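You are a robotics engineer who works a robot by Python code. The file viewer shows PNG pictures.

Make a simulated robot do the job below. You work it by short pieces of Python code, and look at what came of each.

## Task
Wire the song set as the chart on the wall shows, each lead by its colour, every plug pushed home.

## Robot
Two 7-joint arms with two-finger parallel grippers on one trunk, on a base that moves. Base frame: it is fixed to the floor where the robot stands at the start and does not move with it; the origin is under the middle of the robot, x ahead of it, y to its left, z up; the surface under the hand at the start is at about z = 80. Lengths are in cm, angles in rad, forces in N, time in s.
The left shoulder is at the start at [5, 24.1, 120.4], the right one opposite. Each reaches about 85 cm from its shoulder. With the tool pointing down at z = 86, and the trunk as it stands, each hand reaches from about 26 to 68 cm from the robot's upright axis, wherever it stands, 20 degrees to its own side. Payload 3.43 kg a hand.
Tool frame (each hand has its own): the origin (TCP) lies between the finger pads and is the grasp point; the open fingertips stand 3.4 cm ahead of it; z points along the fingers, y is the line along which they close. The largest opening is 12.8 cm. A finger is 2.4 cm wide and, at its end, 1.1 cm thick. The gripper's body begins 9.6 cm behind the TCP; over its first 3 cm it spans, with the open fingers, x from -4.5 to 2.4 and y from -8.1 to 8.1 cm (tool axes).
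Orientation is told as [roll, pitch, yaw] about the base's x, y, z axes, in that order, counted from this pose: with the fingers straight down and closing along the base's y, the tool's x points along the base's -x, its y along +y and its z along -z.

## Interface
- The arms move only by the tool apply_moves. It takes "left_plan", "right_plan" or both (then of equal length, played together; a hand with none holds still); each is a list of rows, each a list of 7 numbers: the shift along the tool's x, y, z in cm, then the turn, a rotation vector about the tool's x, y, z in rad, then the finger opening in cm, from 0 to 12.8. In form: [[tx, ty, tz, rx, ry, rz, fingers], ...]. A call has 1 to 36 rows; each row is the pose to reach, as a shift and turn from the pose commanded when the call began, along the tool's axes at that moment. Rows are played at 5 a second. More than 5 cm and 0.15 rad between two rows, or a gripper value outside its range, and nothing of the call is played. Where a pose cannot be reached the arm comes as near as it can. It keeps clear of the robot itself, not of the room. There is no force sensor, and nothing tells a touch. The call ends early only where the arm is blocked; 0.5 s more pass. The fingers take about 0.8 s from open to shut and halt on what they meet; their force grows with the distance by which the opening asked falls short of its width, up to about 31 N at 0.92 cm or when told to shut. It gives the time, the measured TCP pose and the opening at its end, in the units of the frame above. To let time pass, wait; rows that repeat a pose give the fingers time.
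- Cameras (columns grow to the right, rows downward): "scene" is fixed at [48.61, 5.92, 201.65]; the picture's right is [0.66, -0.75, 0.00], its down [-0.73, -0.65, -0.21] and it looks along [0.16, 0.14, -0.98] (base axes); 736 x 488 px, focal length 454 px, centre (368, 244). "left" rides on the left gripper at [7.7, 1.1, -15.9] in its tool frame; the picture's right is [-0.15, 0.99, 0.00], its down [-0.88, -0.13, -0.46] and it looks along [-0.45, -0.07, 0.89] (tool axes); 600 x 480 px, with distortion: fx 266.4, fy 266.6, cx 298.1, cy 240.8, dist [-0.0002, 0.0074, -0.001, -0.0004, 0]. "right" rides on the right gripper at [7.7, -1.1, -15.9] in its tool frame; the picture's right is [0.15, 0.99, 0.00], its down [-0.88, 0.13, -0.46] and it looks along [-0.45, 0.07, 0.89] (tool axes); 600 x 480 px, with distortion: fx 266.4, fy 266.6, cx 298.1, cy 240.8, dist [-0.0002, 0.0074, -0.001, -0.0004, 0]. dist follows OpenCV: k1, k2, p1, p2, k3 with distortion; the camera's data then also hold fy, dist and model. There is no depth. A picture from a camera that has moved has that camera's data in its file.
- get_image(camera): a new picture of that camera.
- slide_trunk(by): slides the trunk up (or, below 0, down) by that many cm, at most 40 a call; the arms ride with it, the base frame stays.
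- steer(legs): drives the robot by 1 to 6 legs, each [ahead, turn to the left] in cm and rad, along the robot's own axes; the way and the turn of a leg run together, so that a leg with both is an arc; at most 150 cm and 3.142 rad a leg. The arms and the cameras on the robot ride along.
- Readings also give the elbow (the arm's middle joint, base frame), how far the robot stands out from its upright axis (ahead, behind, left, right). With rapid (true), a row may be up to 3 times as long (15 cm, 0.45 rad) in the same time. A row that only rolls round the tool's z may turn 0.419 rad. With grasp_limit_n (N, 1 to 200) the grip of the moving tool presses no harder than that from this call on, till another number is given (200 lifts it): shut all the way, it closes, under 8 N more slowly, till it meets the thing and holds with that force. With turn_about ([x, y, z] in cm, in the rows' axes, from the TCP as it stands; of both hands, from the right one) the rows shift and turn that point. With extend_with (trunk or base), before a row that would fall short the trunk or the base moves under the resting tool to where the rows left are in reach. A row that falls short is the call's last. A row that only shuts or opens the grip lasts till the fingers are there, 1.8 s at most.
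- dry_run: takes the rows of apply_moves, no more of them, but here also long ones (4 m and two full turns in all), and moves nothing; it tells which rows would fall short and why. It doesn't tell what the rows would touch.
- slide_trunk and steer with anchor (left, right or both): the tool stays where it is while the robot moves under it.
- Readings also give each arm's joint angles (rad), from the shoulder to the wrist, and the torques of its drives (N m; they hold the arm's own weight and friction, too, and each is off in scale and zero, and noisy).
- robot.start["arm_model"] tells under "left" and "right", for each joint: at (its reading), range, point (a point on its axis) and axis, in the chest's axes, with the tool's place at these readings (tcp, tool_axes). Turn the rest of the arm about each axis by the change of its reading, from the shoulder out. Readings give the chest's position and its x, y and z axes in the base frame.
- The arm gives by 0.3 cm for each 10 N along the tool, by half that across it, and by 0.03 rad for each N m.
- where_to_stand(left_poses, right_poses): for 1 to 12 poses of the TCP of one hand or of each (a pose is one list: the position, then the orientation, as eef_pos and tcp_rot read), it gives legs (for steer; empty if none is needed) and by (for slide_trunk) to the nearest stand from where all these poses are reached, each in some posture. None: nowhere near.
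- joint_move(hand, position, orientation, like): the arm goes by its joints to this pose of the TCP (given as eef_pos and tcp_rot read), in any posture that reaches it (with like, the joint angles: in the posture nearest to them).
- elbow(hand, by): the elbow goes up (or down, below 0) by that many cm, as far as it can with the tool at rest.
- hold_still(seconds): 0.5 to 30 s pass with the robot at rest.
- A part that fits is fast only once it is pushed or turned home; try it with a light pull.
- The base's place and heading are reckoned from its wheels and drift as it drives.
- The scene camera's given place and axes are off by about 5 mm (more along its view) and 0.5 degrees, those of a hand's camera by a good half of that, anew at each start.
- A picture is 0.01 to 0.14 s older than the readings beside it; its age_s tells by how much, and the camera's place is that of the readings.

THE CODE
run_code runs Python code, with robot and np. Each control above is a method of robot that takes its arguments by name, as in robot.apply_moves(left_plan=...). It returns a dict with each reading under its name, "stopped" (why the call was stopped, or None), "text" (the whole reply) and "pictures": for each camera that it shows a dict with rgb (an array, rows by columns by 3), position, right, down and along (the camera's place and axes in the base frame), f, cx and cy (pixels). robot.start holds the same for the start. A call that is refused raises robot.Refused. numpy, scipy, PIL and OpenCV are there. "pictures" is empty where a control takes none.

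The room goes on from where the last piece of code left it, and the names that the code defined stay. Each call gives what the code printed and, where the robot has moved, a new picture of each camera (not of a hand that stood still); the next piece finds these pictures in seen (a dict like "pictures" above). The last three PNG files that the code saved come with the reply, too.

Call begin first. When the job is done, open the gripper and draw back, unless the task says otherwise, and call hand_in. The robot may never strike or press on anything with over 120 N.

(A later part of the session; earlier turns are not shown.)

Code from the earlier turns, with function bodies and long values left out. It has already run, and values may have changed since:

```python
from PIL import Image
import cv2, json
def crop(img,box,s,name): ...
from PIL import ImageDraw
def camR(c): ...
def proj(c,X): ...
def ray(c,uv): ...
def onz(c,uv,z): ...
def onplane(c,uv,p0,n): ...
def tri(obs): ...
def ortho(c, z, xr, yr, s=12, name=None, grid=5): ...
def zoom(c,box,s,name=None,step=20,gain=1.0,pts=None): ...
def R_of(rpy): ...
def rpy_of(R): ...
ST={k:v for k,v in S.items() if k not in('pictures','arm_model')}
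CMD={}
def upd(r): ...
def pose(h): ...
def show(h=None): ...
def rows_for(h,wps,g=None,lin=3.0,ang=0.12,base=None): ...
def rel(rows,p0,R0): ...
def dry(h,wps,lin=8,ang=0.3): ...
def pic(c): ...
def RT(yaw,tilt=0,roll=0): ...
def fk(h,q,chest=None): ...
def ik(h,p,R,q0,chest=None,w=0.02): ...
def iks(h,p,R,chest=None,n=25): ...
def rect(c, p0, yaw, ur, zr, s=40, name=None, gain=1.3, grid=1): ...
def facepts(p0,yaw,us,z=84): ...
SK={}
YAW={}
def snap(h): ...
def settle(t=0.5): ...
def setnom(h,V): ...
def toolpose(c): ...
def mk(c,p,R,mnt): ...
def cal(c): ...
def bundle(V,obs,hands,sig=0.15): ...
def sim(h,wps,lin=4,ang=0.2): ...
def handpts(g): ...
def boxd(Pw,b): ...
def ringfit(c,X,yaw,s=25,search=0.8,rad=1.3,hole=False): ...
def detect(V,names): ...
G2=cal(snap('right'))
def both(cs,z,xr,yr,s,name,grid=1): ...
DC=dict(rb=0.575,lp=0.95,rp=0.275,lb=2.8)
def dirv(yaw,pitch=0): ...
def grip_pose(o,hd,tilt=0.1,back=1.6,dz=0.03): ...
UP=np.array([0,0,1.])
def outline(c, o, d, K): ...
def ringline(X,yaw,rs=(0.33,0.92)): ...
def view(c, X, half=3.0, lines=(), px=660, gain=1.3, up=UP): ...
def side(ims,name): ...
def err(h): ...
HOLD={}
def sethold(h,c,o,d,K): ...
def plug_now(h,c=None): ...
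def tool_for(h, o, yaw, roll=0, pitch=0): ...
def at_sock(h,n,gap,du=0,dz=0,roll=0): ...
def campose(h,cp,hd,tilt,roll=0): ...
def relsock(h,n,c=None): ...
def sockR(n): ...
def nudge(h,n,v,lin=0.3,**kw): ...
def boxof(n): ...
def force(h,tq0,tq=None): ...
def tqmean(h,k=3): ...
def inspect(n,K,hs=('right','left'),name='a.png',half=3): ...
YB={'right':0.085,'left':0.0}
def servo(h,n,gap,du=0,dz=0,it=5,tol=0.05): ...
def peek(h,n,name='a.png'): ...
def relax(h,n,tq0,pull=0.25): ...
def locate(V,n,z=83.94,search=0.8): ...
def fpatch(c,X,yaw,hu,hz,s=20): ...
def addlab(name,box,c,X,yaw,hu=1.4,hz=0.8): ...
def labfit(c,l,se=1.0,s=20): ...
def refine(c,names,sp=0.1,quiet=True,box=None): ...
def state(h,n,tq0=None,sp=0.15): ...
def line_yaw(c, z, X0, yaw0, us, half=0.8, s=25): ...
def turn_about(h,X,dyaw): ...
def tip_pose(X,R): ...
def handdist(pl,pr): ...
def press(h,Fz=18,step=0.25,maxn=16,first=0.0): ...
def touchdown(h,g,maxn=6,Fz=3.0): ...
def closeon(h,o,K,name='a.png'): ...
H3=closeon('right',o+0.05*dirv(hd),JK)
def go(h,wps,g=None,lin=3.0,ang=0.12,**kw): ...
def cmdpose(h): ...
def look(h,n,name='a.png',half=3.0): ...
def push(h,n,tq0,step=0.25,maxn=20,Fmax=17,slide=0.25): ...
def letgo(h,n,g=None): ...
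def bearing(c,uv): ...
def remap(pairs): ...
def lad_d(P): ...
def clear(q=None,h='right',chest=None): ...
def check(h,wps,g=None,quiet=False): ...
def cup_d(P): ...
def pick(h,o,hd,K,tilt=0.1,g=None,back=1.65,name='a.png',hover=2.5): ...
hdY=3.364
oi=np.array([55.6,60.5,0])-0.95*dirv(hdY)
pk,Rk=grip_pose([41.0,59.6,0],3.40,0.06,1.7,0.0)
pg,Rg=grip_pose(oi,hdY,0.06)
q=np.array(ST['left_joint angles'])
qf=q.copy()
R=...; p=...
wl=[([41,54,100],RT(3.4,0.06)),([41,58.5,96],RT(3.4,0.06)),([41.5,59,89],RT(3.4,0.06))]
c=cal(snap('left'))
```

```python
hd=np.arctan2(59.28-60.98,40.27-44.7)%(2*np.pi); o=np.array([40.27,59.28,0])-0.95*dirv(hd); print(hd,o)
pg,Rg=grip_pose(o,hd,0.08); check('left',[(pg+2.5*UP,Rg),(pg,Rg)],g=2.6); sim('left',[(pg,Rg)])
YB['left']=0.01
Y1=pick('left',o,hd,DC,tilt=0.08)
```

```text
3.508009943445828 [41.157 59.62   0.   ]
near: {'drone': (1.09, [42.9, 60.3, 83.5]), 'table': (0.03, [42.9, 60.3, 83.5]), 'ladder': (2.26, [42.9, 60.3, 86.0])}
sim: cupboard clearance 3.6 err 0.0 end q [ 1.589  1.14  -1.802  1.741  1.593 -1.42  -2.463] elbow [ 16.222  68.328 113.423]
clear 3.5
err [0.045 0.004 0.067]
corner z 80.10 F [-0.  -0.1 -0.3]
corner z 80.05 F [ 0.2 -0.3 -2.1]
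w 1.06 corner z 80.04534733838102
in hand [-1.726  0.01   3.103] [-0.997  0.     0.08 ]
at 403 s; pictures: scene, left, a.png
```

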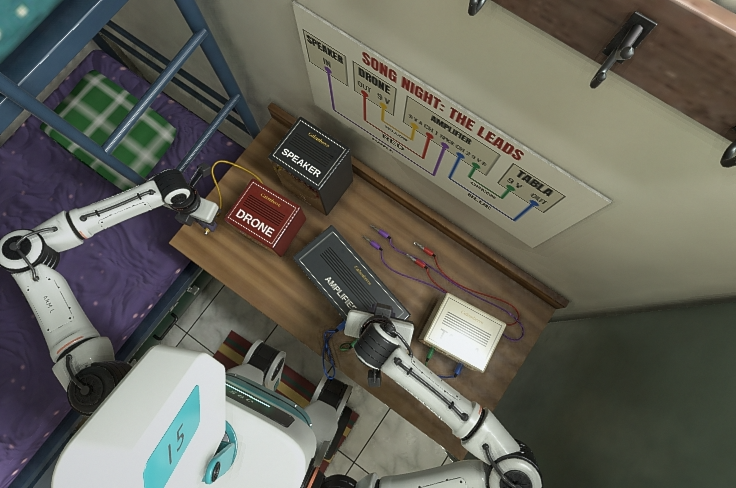

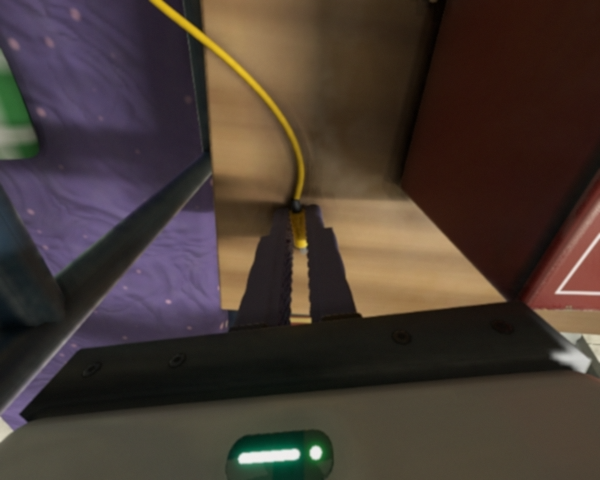

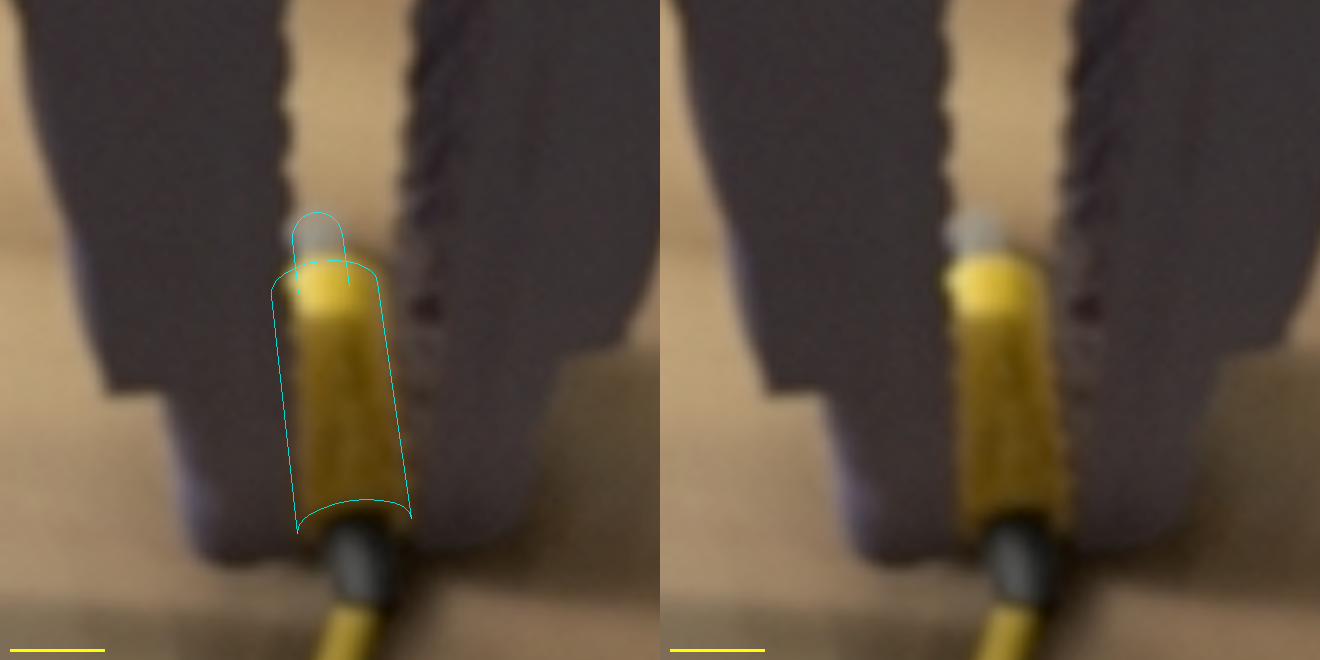

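```python
HOLD['left']['o']=HOLD['left']['o']+0.03*HOLD['left']['d']
p,R=CMD['left']; go('left',[(p+2*UP,R)],lin=0.7)
ims=[]
for w in [([36,57,85.5],RT(3.6,0.08)),([35,50,86],RT(4.1,0.08)),([37,44,86.5],RT(4.7,0.08))]:
    sim('left',[w])
    if check('left',[w])<1: break
    go('left',[w],lin=1.2); settle(); ims.append(ortho(snap('scene'),80.5,(30,72),(38,76),12,None,5))
side(ims,'a.png'); show('left')
```

```text
sim: cupboard clearance 4.9 err 0.0 end q [ 1.607  1.337 -1.768  2.068  1.564 -1.474 -2.238] elbow [ 10.151  69.018 113.544]
near: {'table': (1.95, [41.8, 59.8, 85.4]), 'ladder': (2.3, [41.8, 59.8, 85.4])}
sim: cupboard clearance 8.9 err 0.0 end q [ 1.579  1.282 -1.734  2.249  1.555 -1.443 -1.503] elbow [ 11.871  68.944 113.373]
near: {'table': (2.09, [35.9, 56.0, 85.6])}
sim: cupboard clearance 9.2 err 0.0 end q [ 1.551  1.114 -1.688  2.296  1.525 -1.413 -0.684] elbow [ 17.036  68.137 113.067]
near: {'table': (2.58, [35.2, 49.2, 86.1])}
left pos [36.9, 44.13, 86.58] rot [-0.003, -0.081, -1.587] w 1.06 elb [16.9, 68.09, 112.8] q [1.531, 1.122, -1.662, 2.3, 1.524, -1.424, -0.693] tq [8.18, 1.15, 5.18, 0.68, -0.05, -0.02, -0.07]
t 410.4 base [12.34, 13.33, 0.282] chest [11.61, 13.4, 113.61]
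at 410 s; pictures: scene, left, a.png
```

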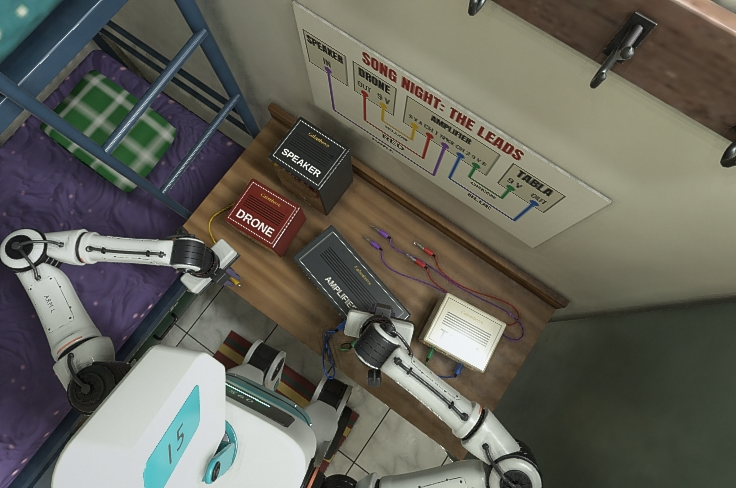

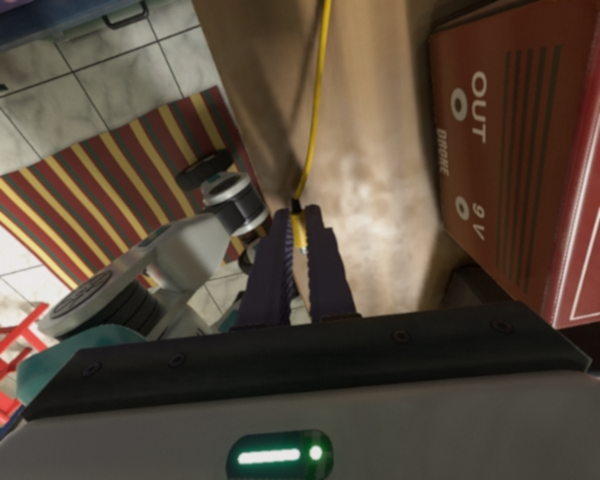

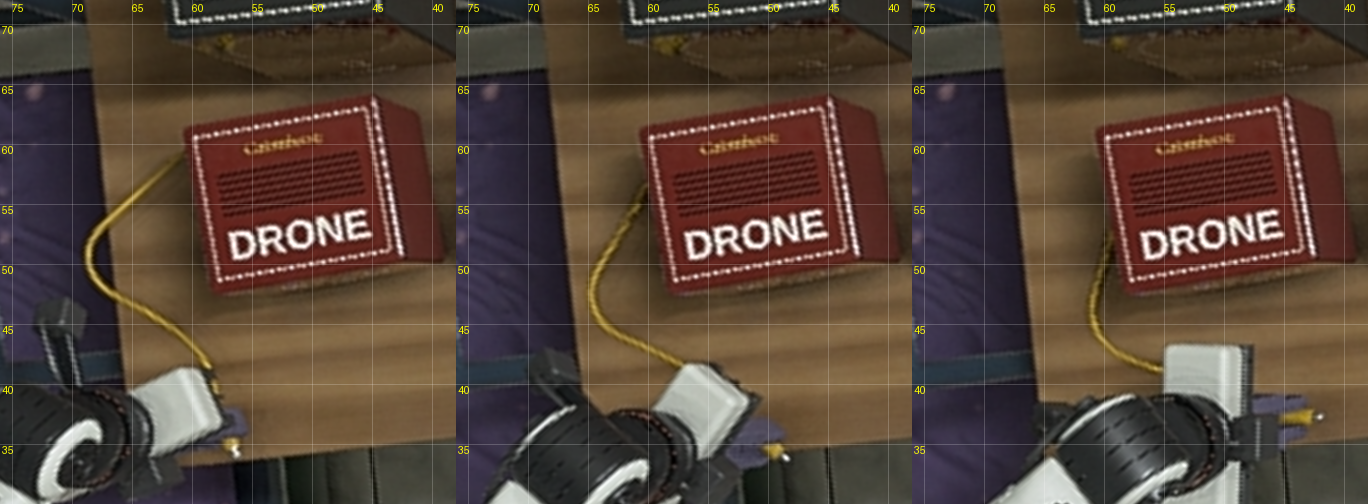

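```python
ims=[]
for w in [([37.5,34,87],RT(4.75,0.08)),([38,26,88],RT(4.8,0.08)),([38,20,89.5],RT(4.8,0.08))]:
    if check('left',[w])<1: break
    go('left',[w],lin=1.2); settle(); ims.append(ortho(snap('scene'),80.5,(30,72),(30,68),12,None,5))
side(ims,'a.png'); show('left')
```

```text
near: {}
near: {}
near: {}
left pos [38.06, 20.02, 89.64] rot [0.002, -0.082, -1.492] w 1.06 elb [37.38, 51.94, 112.18] q [1.531, 0.255, -1.56, 2.161, 1.525, -1.511, 0.136] tq [10.0, 0.69, 5.6, 0.25, -0.13, 0.05, -0.04]
t 417.5 base [12.34, 13.33, 0.282] chest [11.61, 13.4, 113.61]
at 417 s; pictures: scene, left, a.png
```

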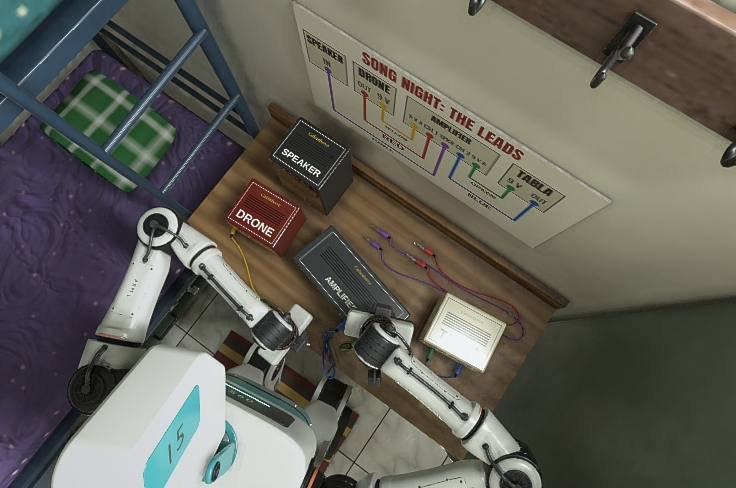

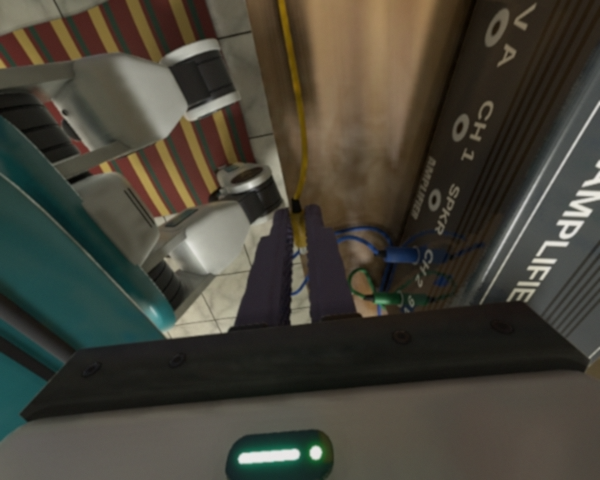

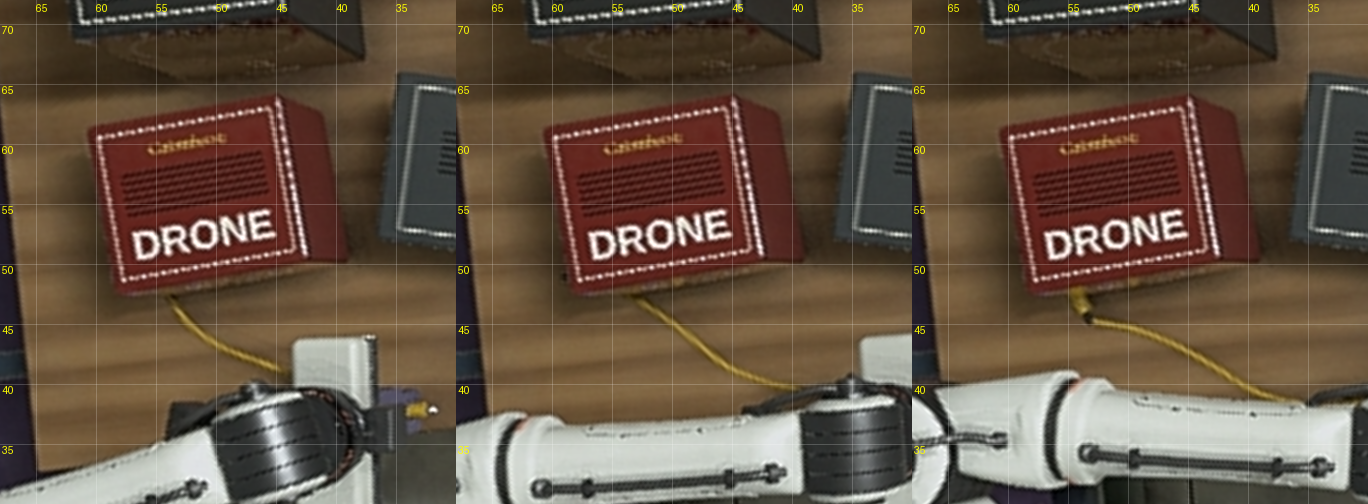

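```python
wr=[([62,6,103],RT(0.8,0.2)),([70,8,101],RT(1.3,0.15))]; sim('right',wr)
if check('right',wr)>1.5: go('right',wr)
ims=[]
for w in [([37.5,15,90],RT(4.7,0.08)),([37,11,90],RT(4.7,0.08)),([37,8,90],RT(4.7,0.08))]:
    if check('left',[w])<1: break
    go('left',[w],lin=1.0); settle(); ims.append(ortho(snap('scene'),80.5,(30,72),(30,68),12,None,5))
side(ims,'a.png'); show('left')
```

```text
sim: cupboard clearance 3.1 err 0.0 end q [ 1.817  0.702 -1.61   1.418  1.783 -1.574 -0.29 ] elbow [ 51.546 -19.38  119.628]
near: {}
near: {}
near: {}
near: {}
left pos [36.94, 8.07, 90.05] rot [-0.001, -0.077, -1.584] w 1.06 elb [40.64, 39.5, 115.51] q [1.628, -0.164, -1.609, 1.88, 1.599, -1.433, 0.178] tq [9.53, 1.14, 6.39, -0.16, -0.15, 0.03, -0.04]
t 425.0 base [12.34, 13.33, 0.282] chest [11.61, 13.4, 113.67]
at 425 s; pictures: scene, right, left, a.png
```

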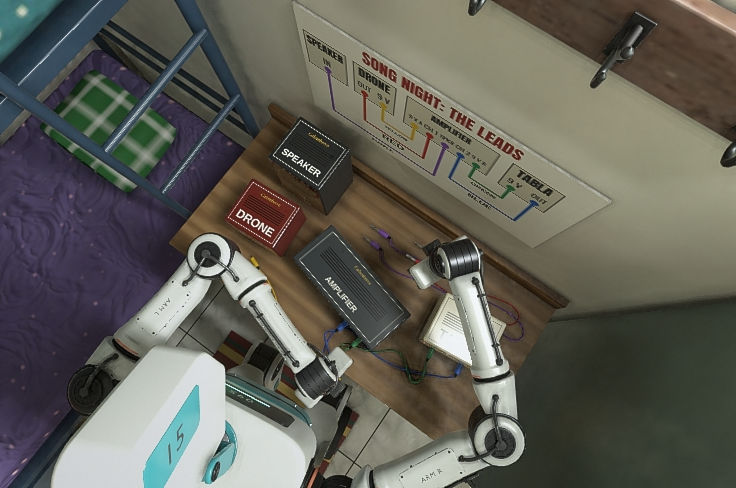

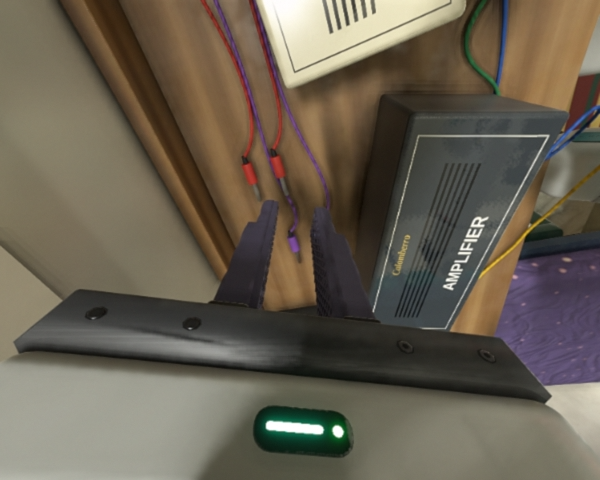

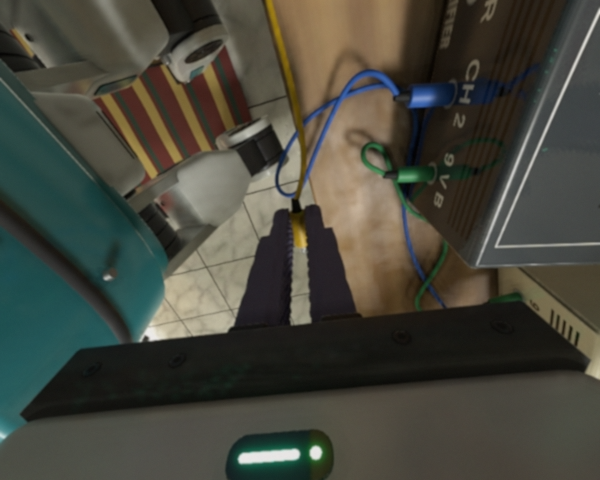

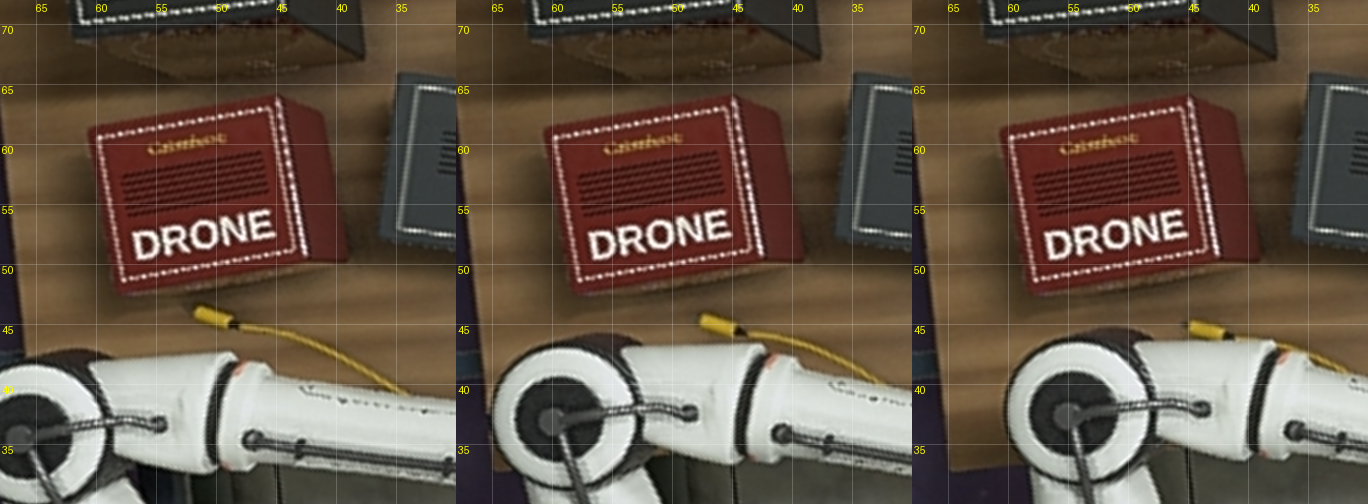

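```python
RP1=snap('right')
pa,Ra=at_sock('left','9VA',2.0)
ims=[]
for w in [([42,16,97],RT(4.9,0.08)),([44,26,102],RT(5.4,0.08)),(pa+[-0.5,0,8],Ra),(pa,Ra)]:
    if check('left',[w])<1: break
    go('left',[w],lin=1.5); settle(); ims.append(ortho(snap('scene'),80.5,(25,60),(22,60),9,None,5))
side(ims,'a.png'); show('left'); state('left','9VA')
c=cal(snap('left')); po,pd=plug_now('left',c)
side([view(c,po+pd,3.5,outline(c,po,pd,DC)+ringline(SK['9VA'],YAW['9VA'])),view(c,po+pd,3.5)],'b.png')
```

```text
near: {}
near: {}
near: {}
near: {}
left pos [45.78, 31.46, 86.94] rot [-0.006, -0.078, -0.131] w 1.06 elb [32.35, 59.02, 114.35] q [1.587, 0.541, -1.712, 2.058, 1.452, -1.407, 1.115] tq [11.7, 0.5, 5.83, 0.3, -0.17, -0.04, -0.03]
t 434.3 base [12.34, 13.33, 0.282] chest [11.6, 13.41, 114.24]
cmd [-2.  0.  0.] read [-1.92  0.02  0.06] vis(1) [-1.96  0.16  0.04] ang [-0.002 -0.002] w 1.06
at 434 s; pictures: scene, left, a.png, b.png
```

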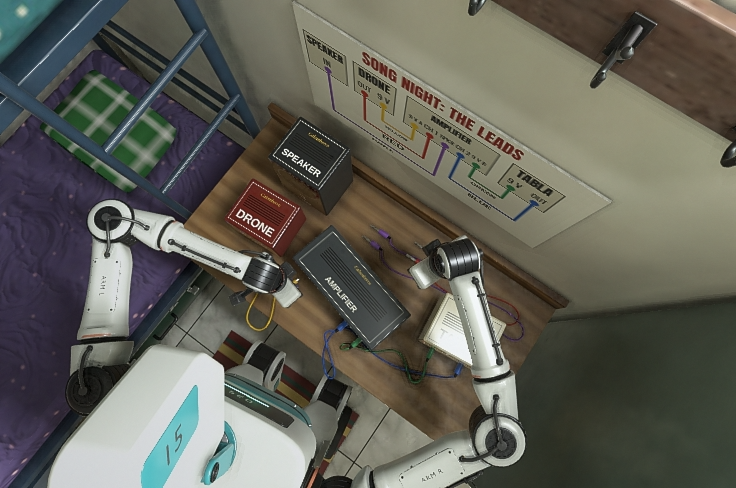

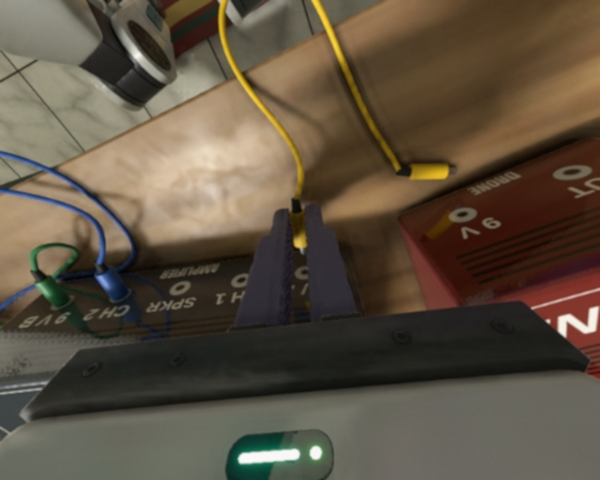

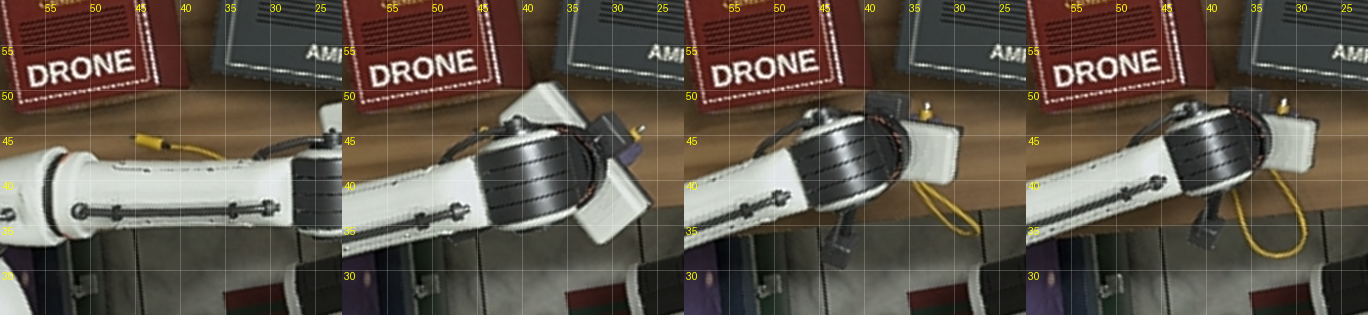

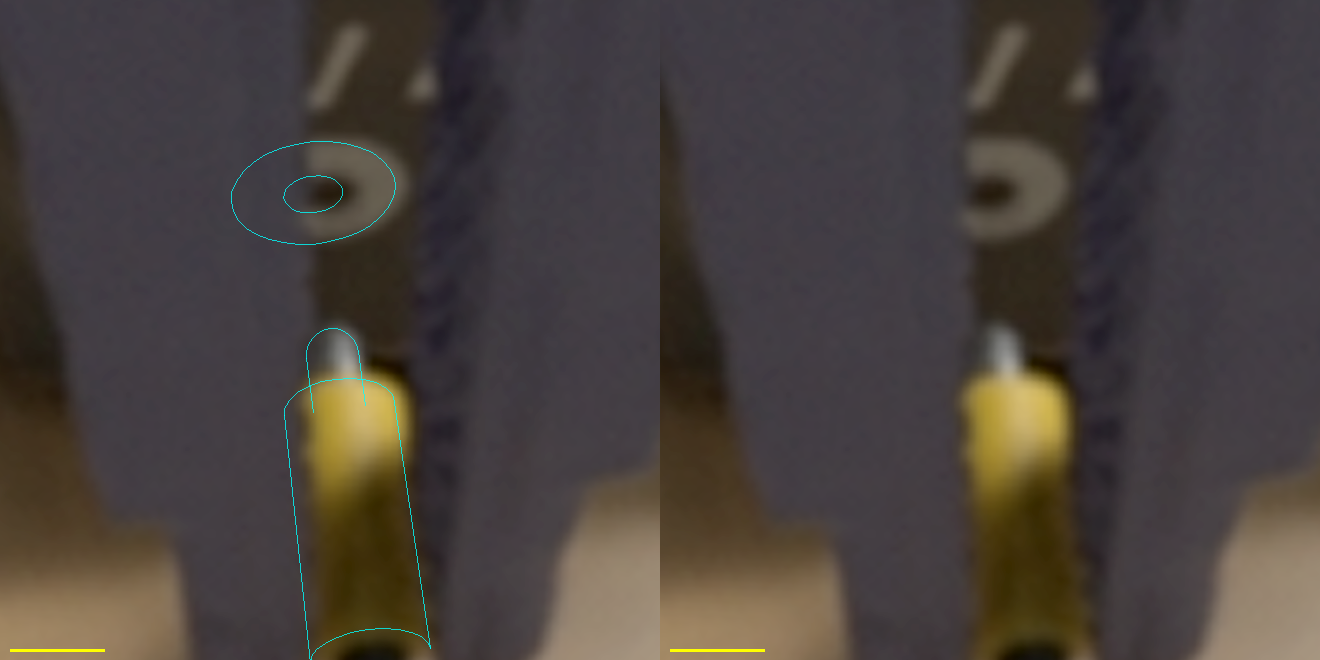

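```python
HOLD['left']['o'][1]=-0.01
ok=servo('left','9VA',0.3)
peek('left','9VA','b.png')
if ok:
    tq0=tqmean('left'); push('left','9VA',tq0,step=0.2,Fmax=12.5)
peek('left','9VA')
```

```text
cmd [-2.   -0.02  0.  ] read [-1.92 -0.    0.06] vis(1) [-1.96  0.14  0.04] ang [-0.002 -0.002] w 1.06
cmd [-0.34 -0.12 -0.02] read [-0.32 -0.18 -0.14] vis(1) [-0.34 -0.13 -0.15] ang [-0.002 -0.002] w 1.06
cmd [-0.31 -0.02  0.08] read [-0.24 -0.03  0.03] vis(2) [-0.28  0.05  0.06] ang [-0.002 -0.002] w 1.06
cmd [-0.33 -0.06  0.04] read [-0.25 -0.04  0.03] vis(2) [-0.28  0.04  0.05] ang [-0.003 -0.002] w 1.06
cmd [-0.35 -0.08  0.  ] read [-0.37 -0.11 -0.  ] vis(2) [-0.35 -0.04  0.04] ang [-0.002 -0.002] w 1.06
cmd [-0.15 -0.08  0.  ] read [-0.17 -0.14  0.  ] vis(2) [-0.14 -0.05  0.03] ang [-0.003 -0.002] w 1.06 F [-0.   0.   0.2]
cmd [ 0.05 -0.08  0.  ] read [-0.   -0.17  0.01] vis(2) [ 0.01  0.   -0.01] ang [-0.002 -0.005] w 1.06 F [ 1.2 -0.   2.3]
cmd [ 0.25 -0.08  0.  ] read [ 0.22 -0.05 -0.02] vis(2) [ 0.16 -0.   -0.02] ang [-0.001 -0.006] w 1.06 F [2.4 0.3 3.1]
cmd [ 0.45 -0.08  0.  ] read [ 0.26 -0.18 -0.04] vis(2) [ 0.35 -0.   -0.04] ang [-0.001 -0.008] w 1.06 F [3.5 0.1 2.9]
cmd [ 0.65 -0.08  0.  ] read [ 0.36 -0.15 -0.13] vis(2) [ 0.44 -0.03 -0.07] ang [-0.001 -0.01 ] w 1.06 F [ 4.8 -0.8  2.8]
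cmd [ 0.85 -0.08  0.  ] read [ 0.5 -0.1 -0.1] vis(2) [ 0.54 -0.03 -0.05] ang [-0.002 -0.011] w 1.06 F [ 6.7 -0.2  0.2]
cmd [ 1.05 -0.08  0.  ] read [ 0.79 -0.1  -0.08] vis(2) [ 0.77 -0.02 -0.05] ang [-0.002 -0.009] w 1.06 F [6.  0.3 0.7]
cmd [ 1.25 -0.08  0.  ] read [ 0.91 -0.1  -0.06] vis(2) [ 0.97 -0.01 -0.04] ang [-0.002 -0.01 ] w 1.06 F [6.9 0.6 0.6]
cmd [ 1.45 -0.08  0.  ] read [ 0.96 -0.13 -0.09] vis(2) [ 1.   -0.02 -0.06] ang [-0.003 -0.013] w 1.06 F [ 9.8  0.5 -0.1]
cmd [ 1.65 -0.08  0.  ] read [ 0.97 -0.17 -0.13] vis(1) [ 1.03 -0.04 -0.13] ang [-0.005 -0.019] w 1.06 F [15.   0.1 -1.4]
force limit
at 451 s; pictures: scene, left, b.png, a.png
```

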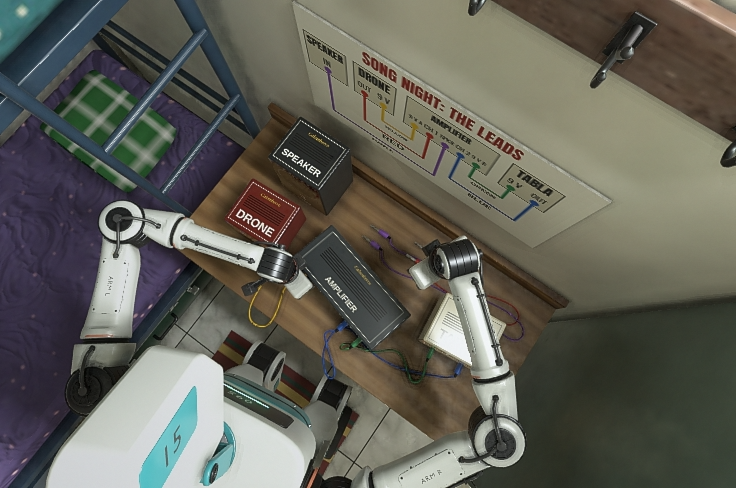

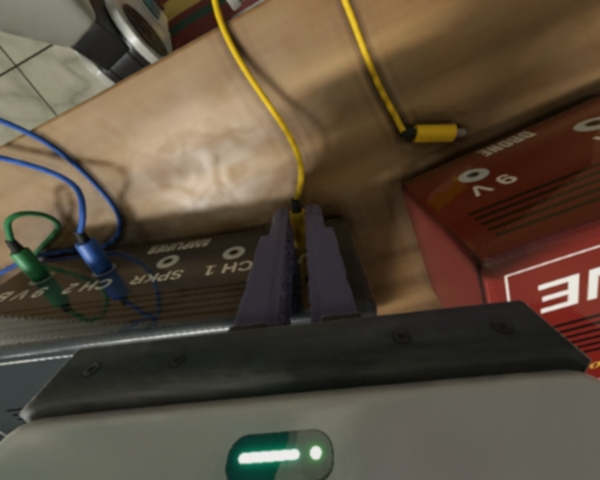

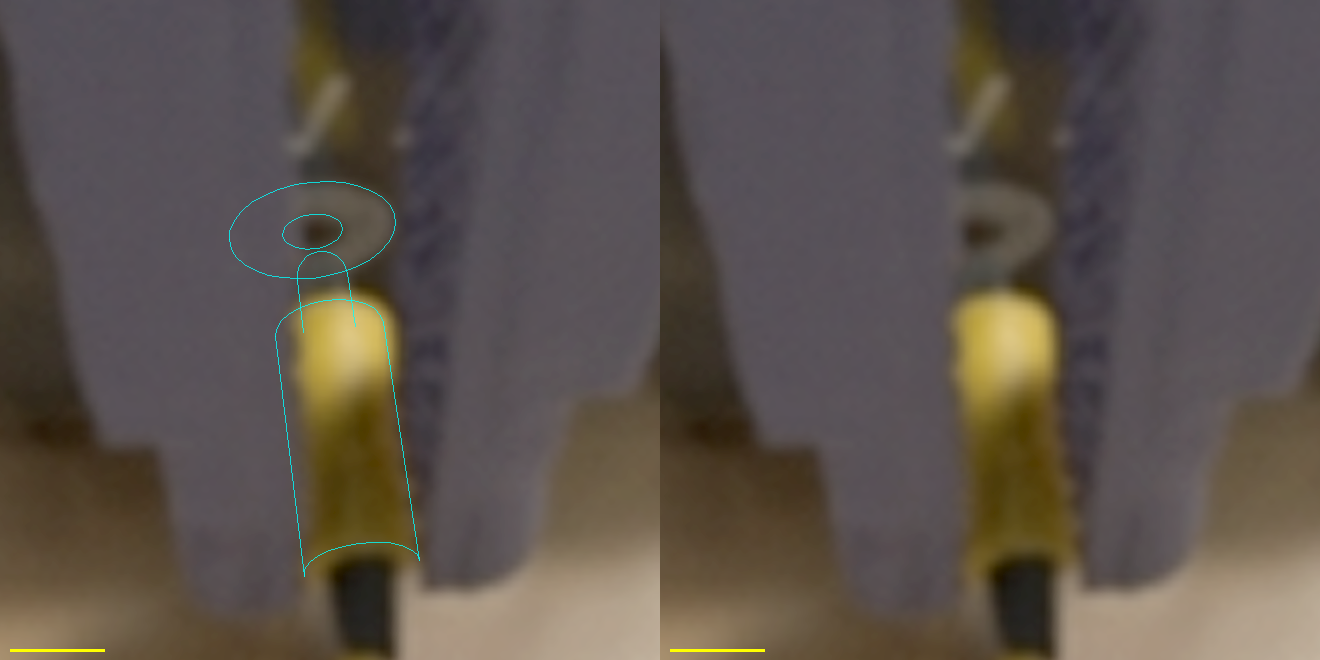

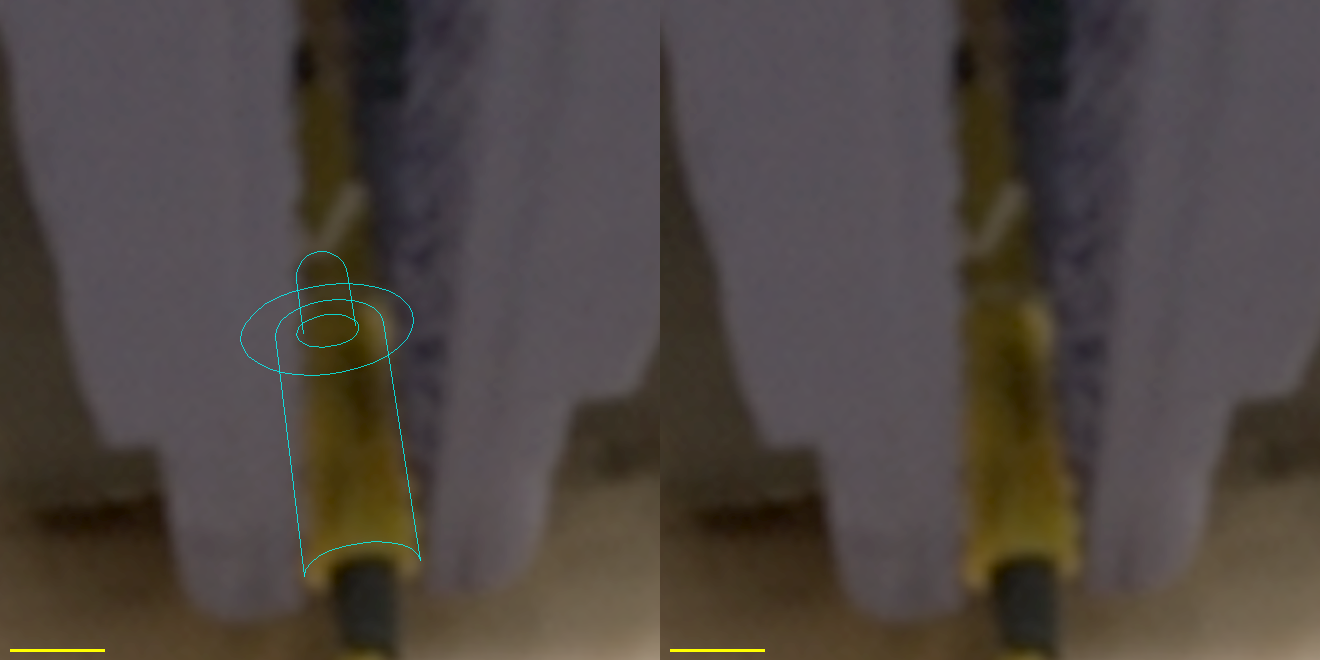

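```python
relax('left','9VA',tq0); letgo('left','9VA'); cs=inspect('9VA',DC,('left',))
wl=[([44,35,93],RT(0.2,0.1),2.6),([42,40,91],RT(1.0,0.1),5)]
if check('left',wl)>1.2: go('left',wl)
settle(); c=cal(snap('left')); ortho(c,80.575,(39,53),(34,48),70,'b.png',1)
```

```text
cmd [ 1.65 -0.08  0.  ] read [ 0.97 -0.17 -0.13] vis(1) [ 1.03 -0.04 -0.13] ang [-0.005 -0.019] w 1.06 F [15.   0.1 -1.4]
cmd [ 0.97 -0.08  0.  ] read [ 0.91 -0.11 -0.15] vis(2) [ 1.   -0.03 -0.09] ang [-0.002 -0.006] w 1.06 F [2.4 1.5 1.9]
pull cmd [ 0.72 -0.08  0.  ] read [ 0.9  -0.1  -0.11] vis(2) [ 0.99 -0.02 -0.05] ang [-0.003  0.004] w 1.06 F [-3.1  1.7  2.6]
cmd [ 1.17 -0.08  0.  ] read [ 0.93 -0.13 -0.03] vis(2) [ 0.98 -0.01 -0.03] ang [-0.003 -0.005] w 1.06 F [3.1 0.4 0.4]
near: {'amp': (2.0, [47.1, 31.9, 91.3])}
at 462 s; pictures: scene, left, a.png, b.png
```

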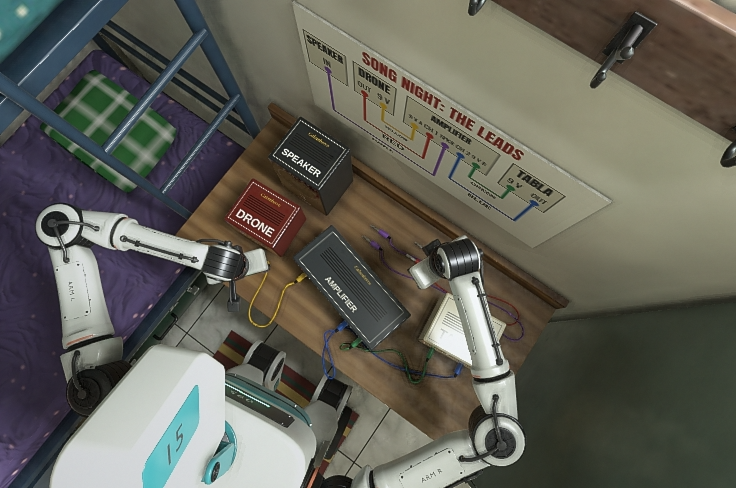

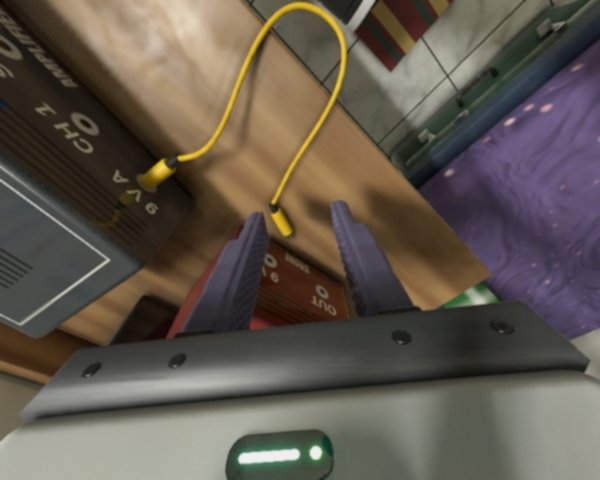

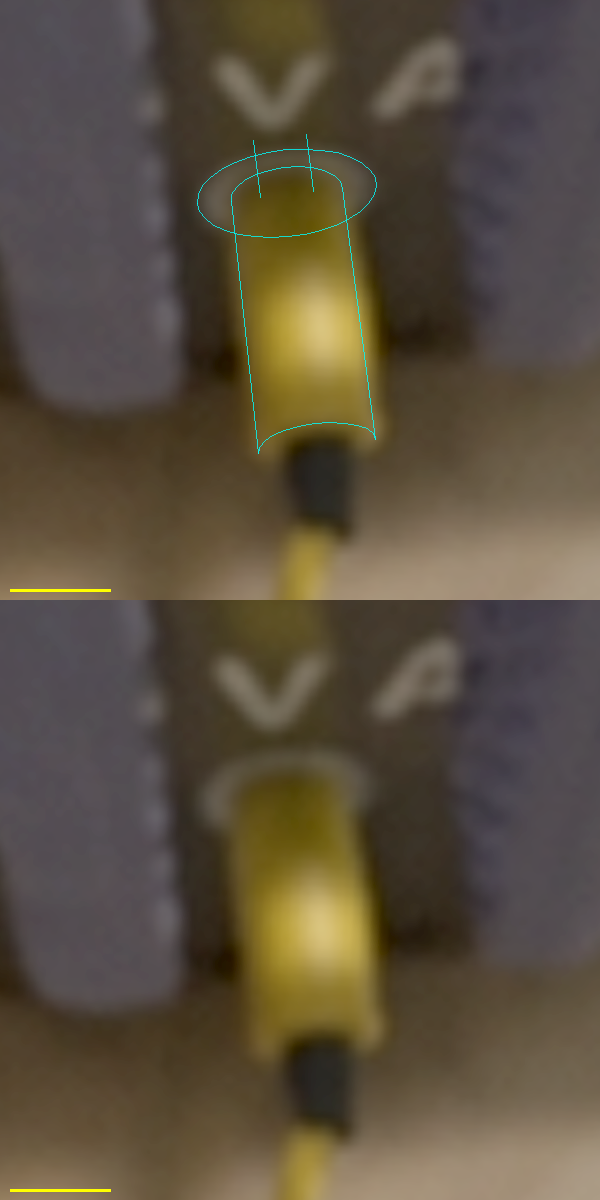

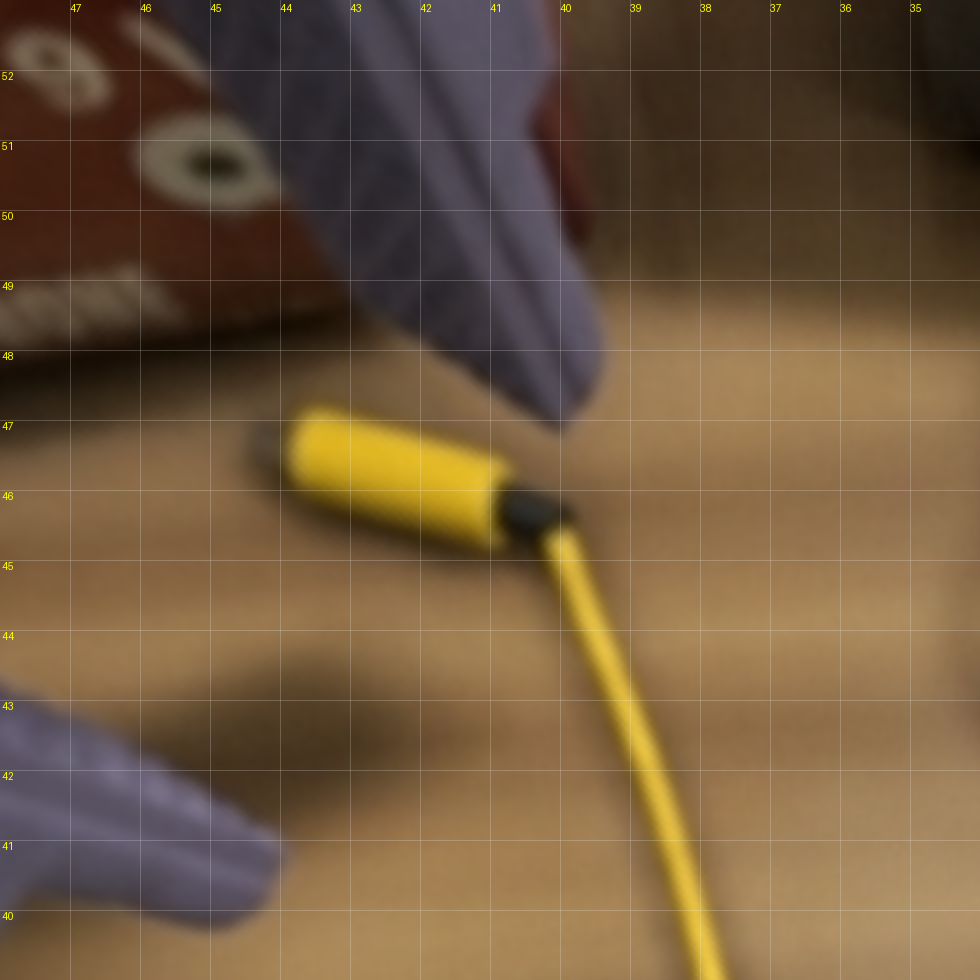

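```python
def toolortho(c,xplane=1.2,s=50):
    ys=np.arange(-7,7,1/s); zs=np.arange(-11,4.5,1/s); Z,Y=np.meshgrid(zs,ys,indexing='ij')
    Pt=np.stack([np.full_like(Y,xplane),Y,Z],-1); uv=proj(c,Pt@c['R'].T+c['p']).astype(np.float32)
    im=cv2.remap(c['rgb'],uv[...,0],uv[...,1],cv2.INTER_CUBIC); im=Image.fromarray((255*(im/255.)**(1/1.5)).astype(np.uint8)); d=ImageDraw.Draw(im,'RGBA')
    for y in range(-7,7): d.line([((y+7)*s,0),((y+7)*s,im.height)],fill=(255,255,255,60)); d.text(((y+7)*s+2,2),str(y),fill=(255,255,0,255))
    for z in range(-11,5): d.line([(0,(z+11)*s),(im.width,(z+11)*s)],fill=(255,255,255,60)); d.text((2,(z+11)*s),str(z),fill=(255,255,0,255))
    return im
side([toolortho(H3),toolortho(G2)],'a.png')
```

```text
at 462 s; pictures: a.png
```

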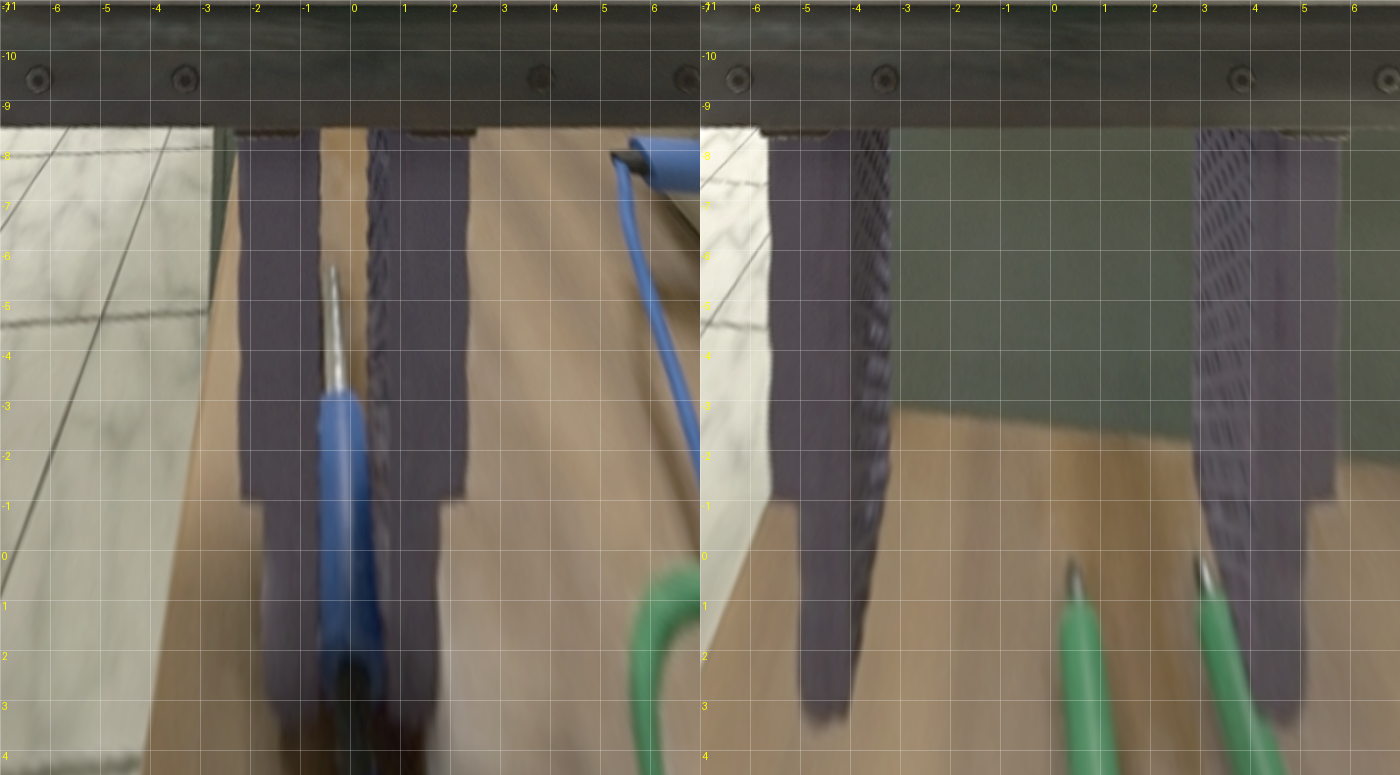

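```python
def handpts(g):
    pts=[]
    for s in(-1,1):
        for z in [3.4,2,0.5,-0.95,-1.0,-3,-5,-7,-8.3,-9.6]:
            th=1.1 if z>-0.99 else 1.7
            for x in(-1.2,1.2):
                for y in(g/2,g/2+th): pts.append([x,s*y,z])
    for x in(-4.5,-1,2.4):
        for y in np.linspace(-8.1,8.1,7):
            for z in(-9.6,-12.6,-17): pts.append([x,y,z])
    for x in(5.5,10):
        for y in(-3.5,3.5):
            for z in(-14,-19): pts.append([x,y,z])
    return np.array(pts)
W=[cs[0]['raw'],c['raw']]
for n in ['d9V','dOUT']: locate(W,n)
hd=1.33; o=np.array([46.7,44.45,0])-0.95*dirv(1.315); o[2]=80.575
Rg=RT(1.38,0.06,-0.12)
ctr=o-1.7*dirv(1.315)+[-0.12,0,0]
pg=ctr-Rg@[0,0,3.4-0.575+0.3]; low=(handpts(1.9)@Rg.T+pg)[:,2].min(); print(low)
check('left',[(pg+5*UP,Rg,1.9),(pg,Rg,1.9)])
go('left',[(pg+[-1.5,0,5],Rg),(pg+[0,0,2.2],Rg)],g=1.9,lin=1); settle(); err('left')
c=cal(snap('left')); side([view(c,o-0.5*dirv(hd),3.5,outline(c,o,dirv(1.315),DC)),view(c,o-0.5*dirv(hd),3.5)],'a.png')
```

```text
d9V old [48.663 43.287 83.94 ] on z: [48.659 43.253 83.94 ] sd [0. 0. 0.] 1 tri None
dOUT old [47.341 50.126 83.94 ] on z: [47.417 50.187 83.94 ] sd [0. 0. 0.] 1 tri None
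79.98554369082231
near: {'drone': (0.57, [45.5, 41.8, 88.7]), 'table': (-0.01, [45.5, 41.8, 83.7])}
left pos err [ 0.073  0.005 -0.052] rot err [ 0.003  0.    -0.002] w 1.88 tq [10.26, 0.74, 5.82, 0.39, -0.27, 0.02, -0.02]
at 465 s; pictures: scene, left, a.png
```

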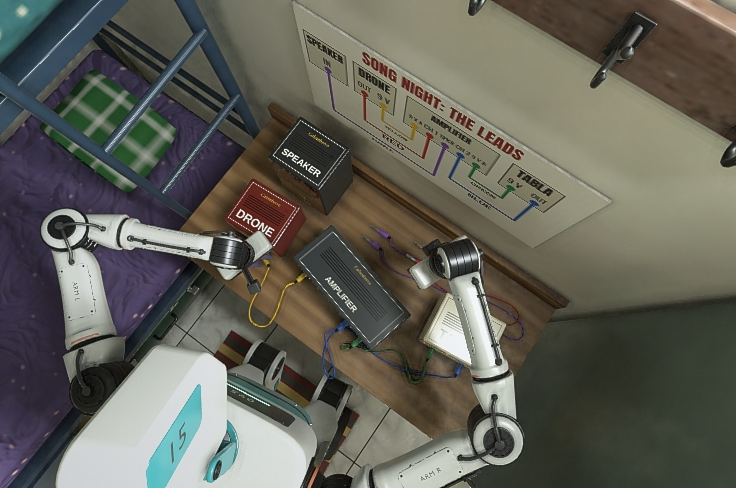

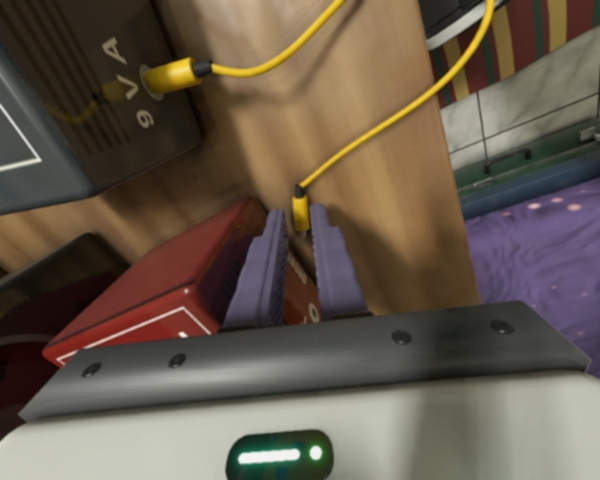

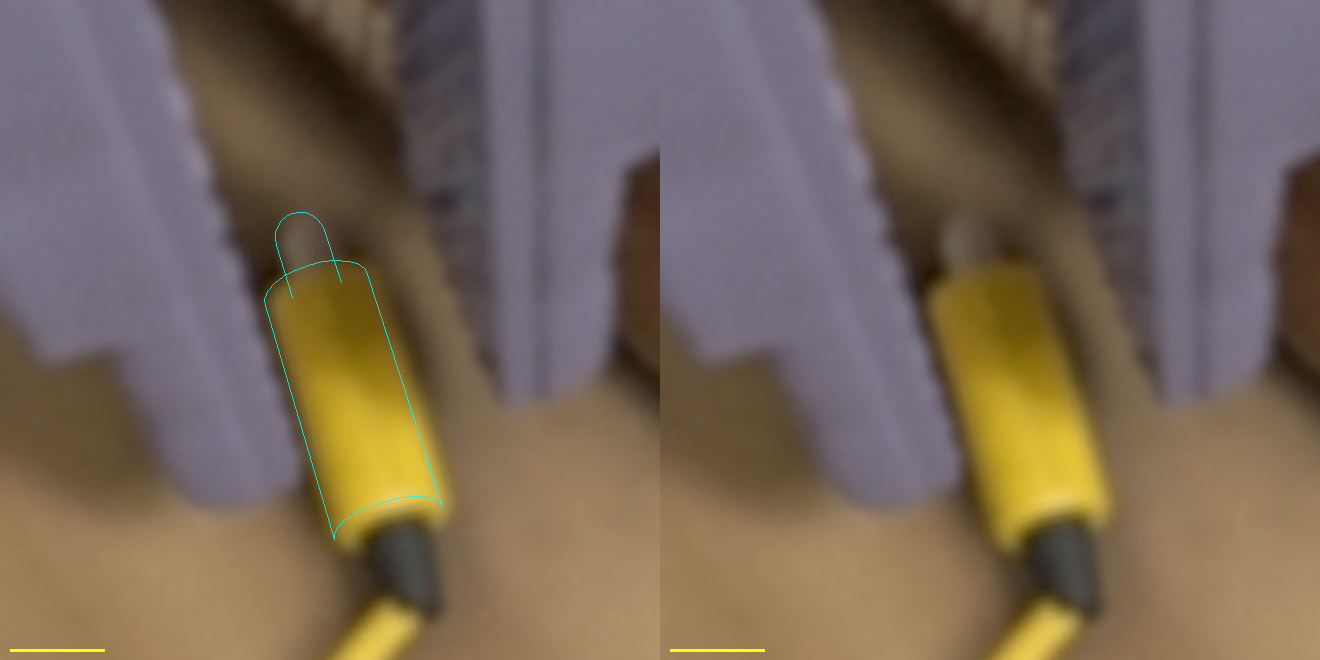

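```python
go('left',[(pg+[0.05,0,0.25],Rg)],g=1.9,lin=0.3); settle(); err('left')
touchdown('left',1.9,Fz=2.0,maxn=5)
p,R=CMD['left']; go('left',[(p,R)],g=1.35); settle()
p,R=CMD['left']; go('left',[(p+[-0.15,0,-0.08],R)],g=1.35,lin=0.1); settle()
Y2=closeon('left',o,DC)
```

```text
left pos err [-0.037 -0.035  0.038] rot err [ 0.002 -0.001 -0.   ] w 1.88 tq [10.7, 0.79, 5.8, 0.77, -0.26, 0.02, -0.02]
corner z 80.36 F [-0.1  0.1  0.1]
corner z 80.15 F [-1.3 -1.6 -1.6]
corner z 80.15 F [-1.  -1.9 -2.6]
w 1.04 corner z 80.18267787732398
in hand [-1.777  0.006  3.172] [-0.998  0.006  0.056]
at 475 s; pictures: scene, left, a.png
```

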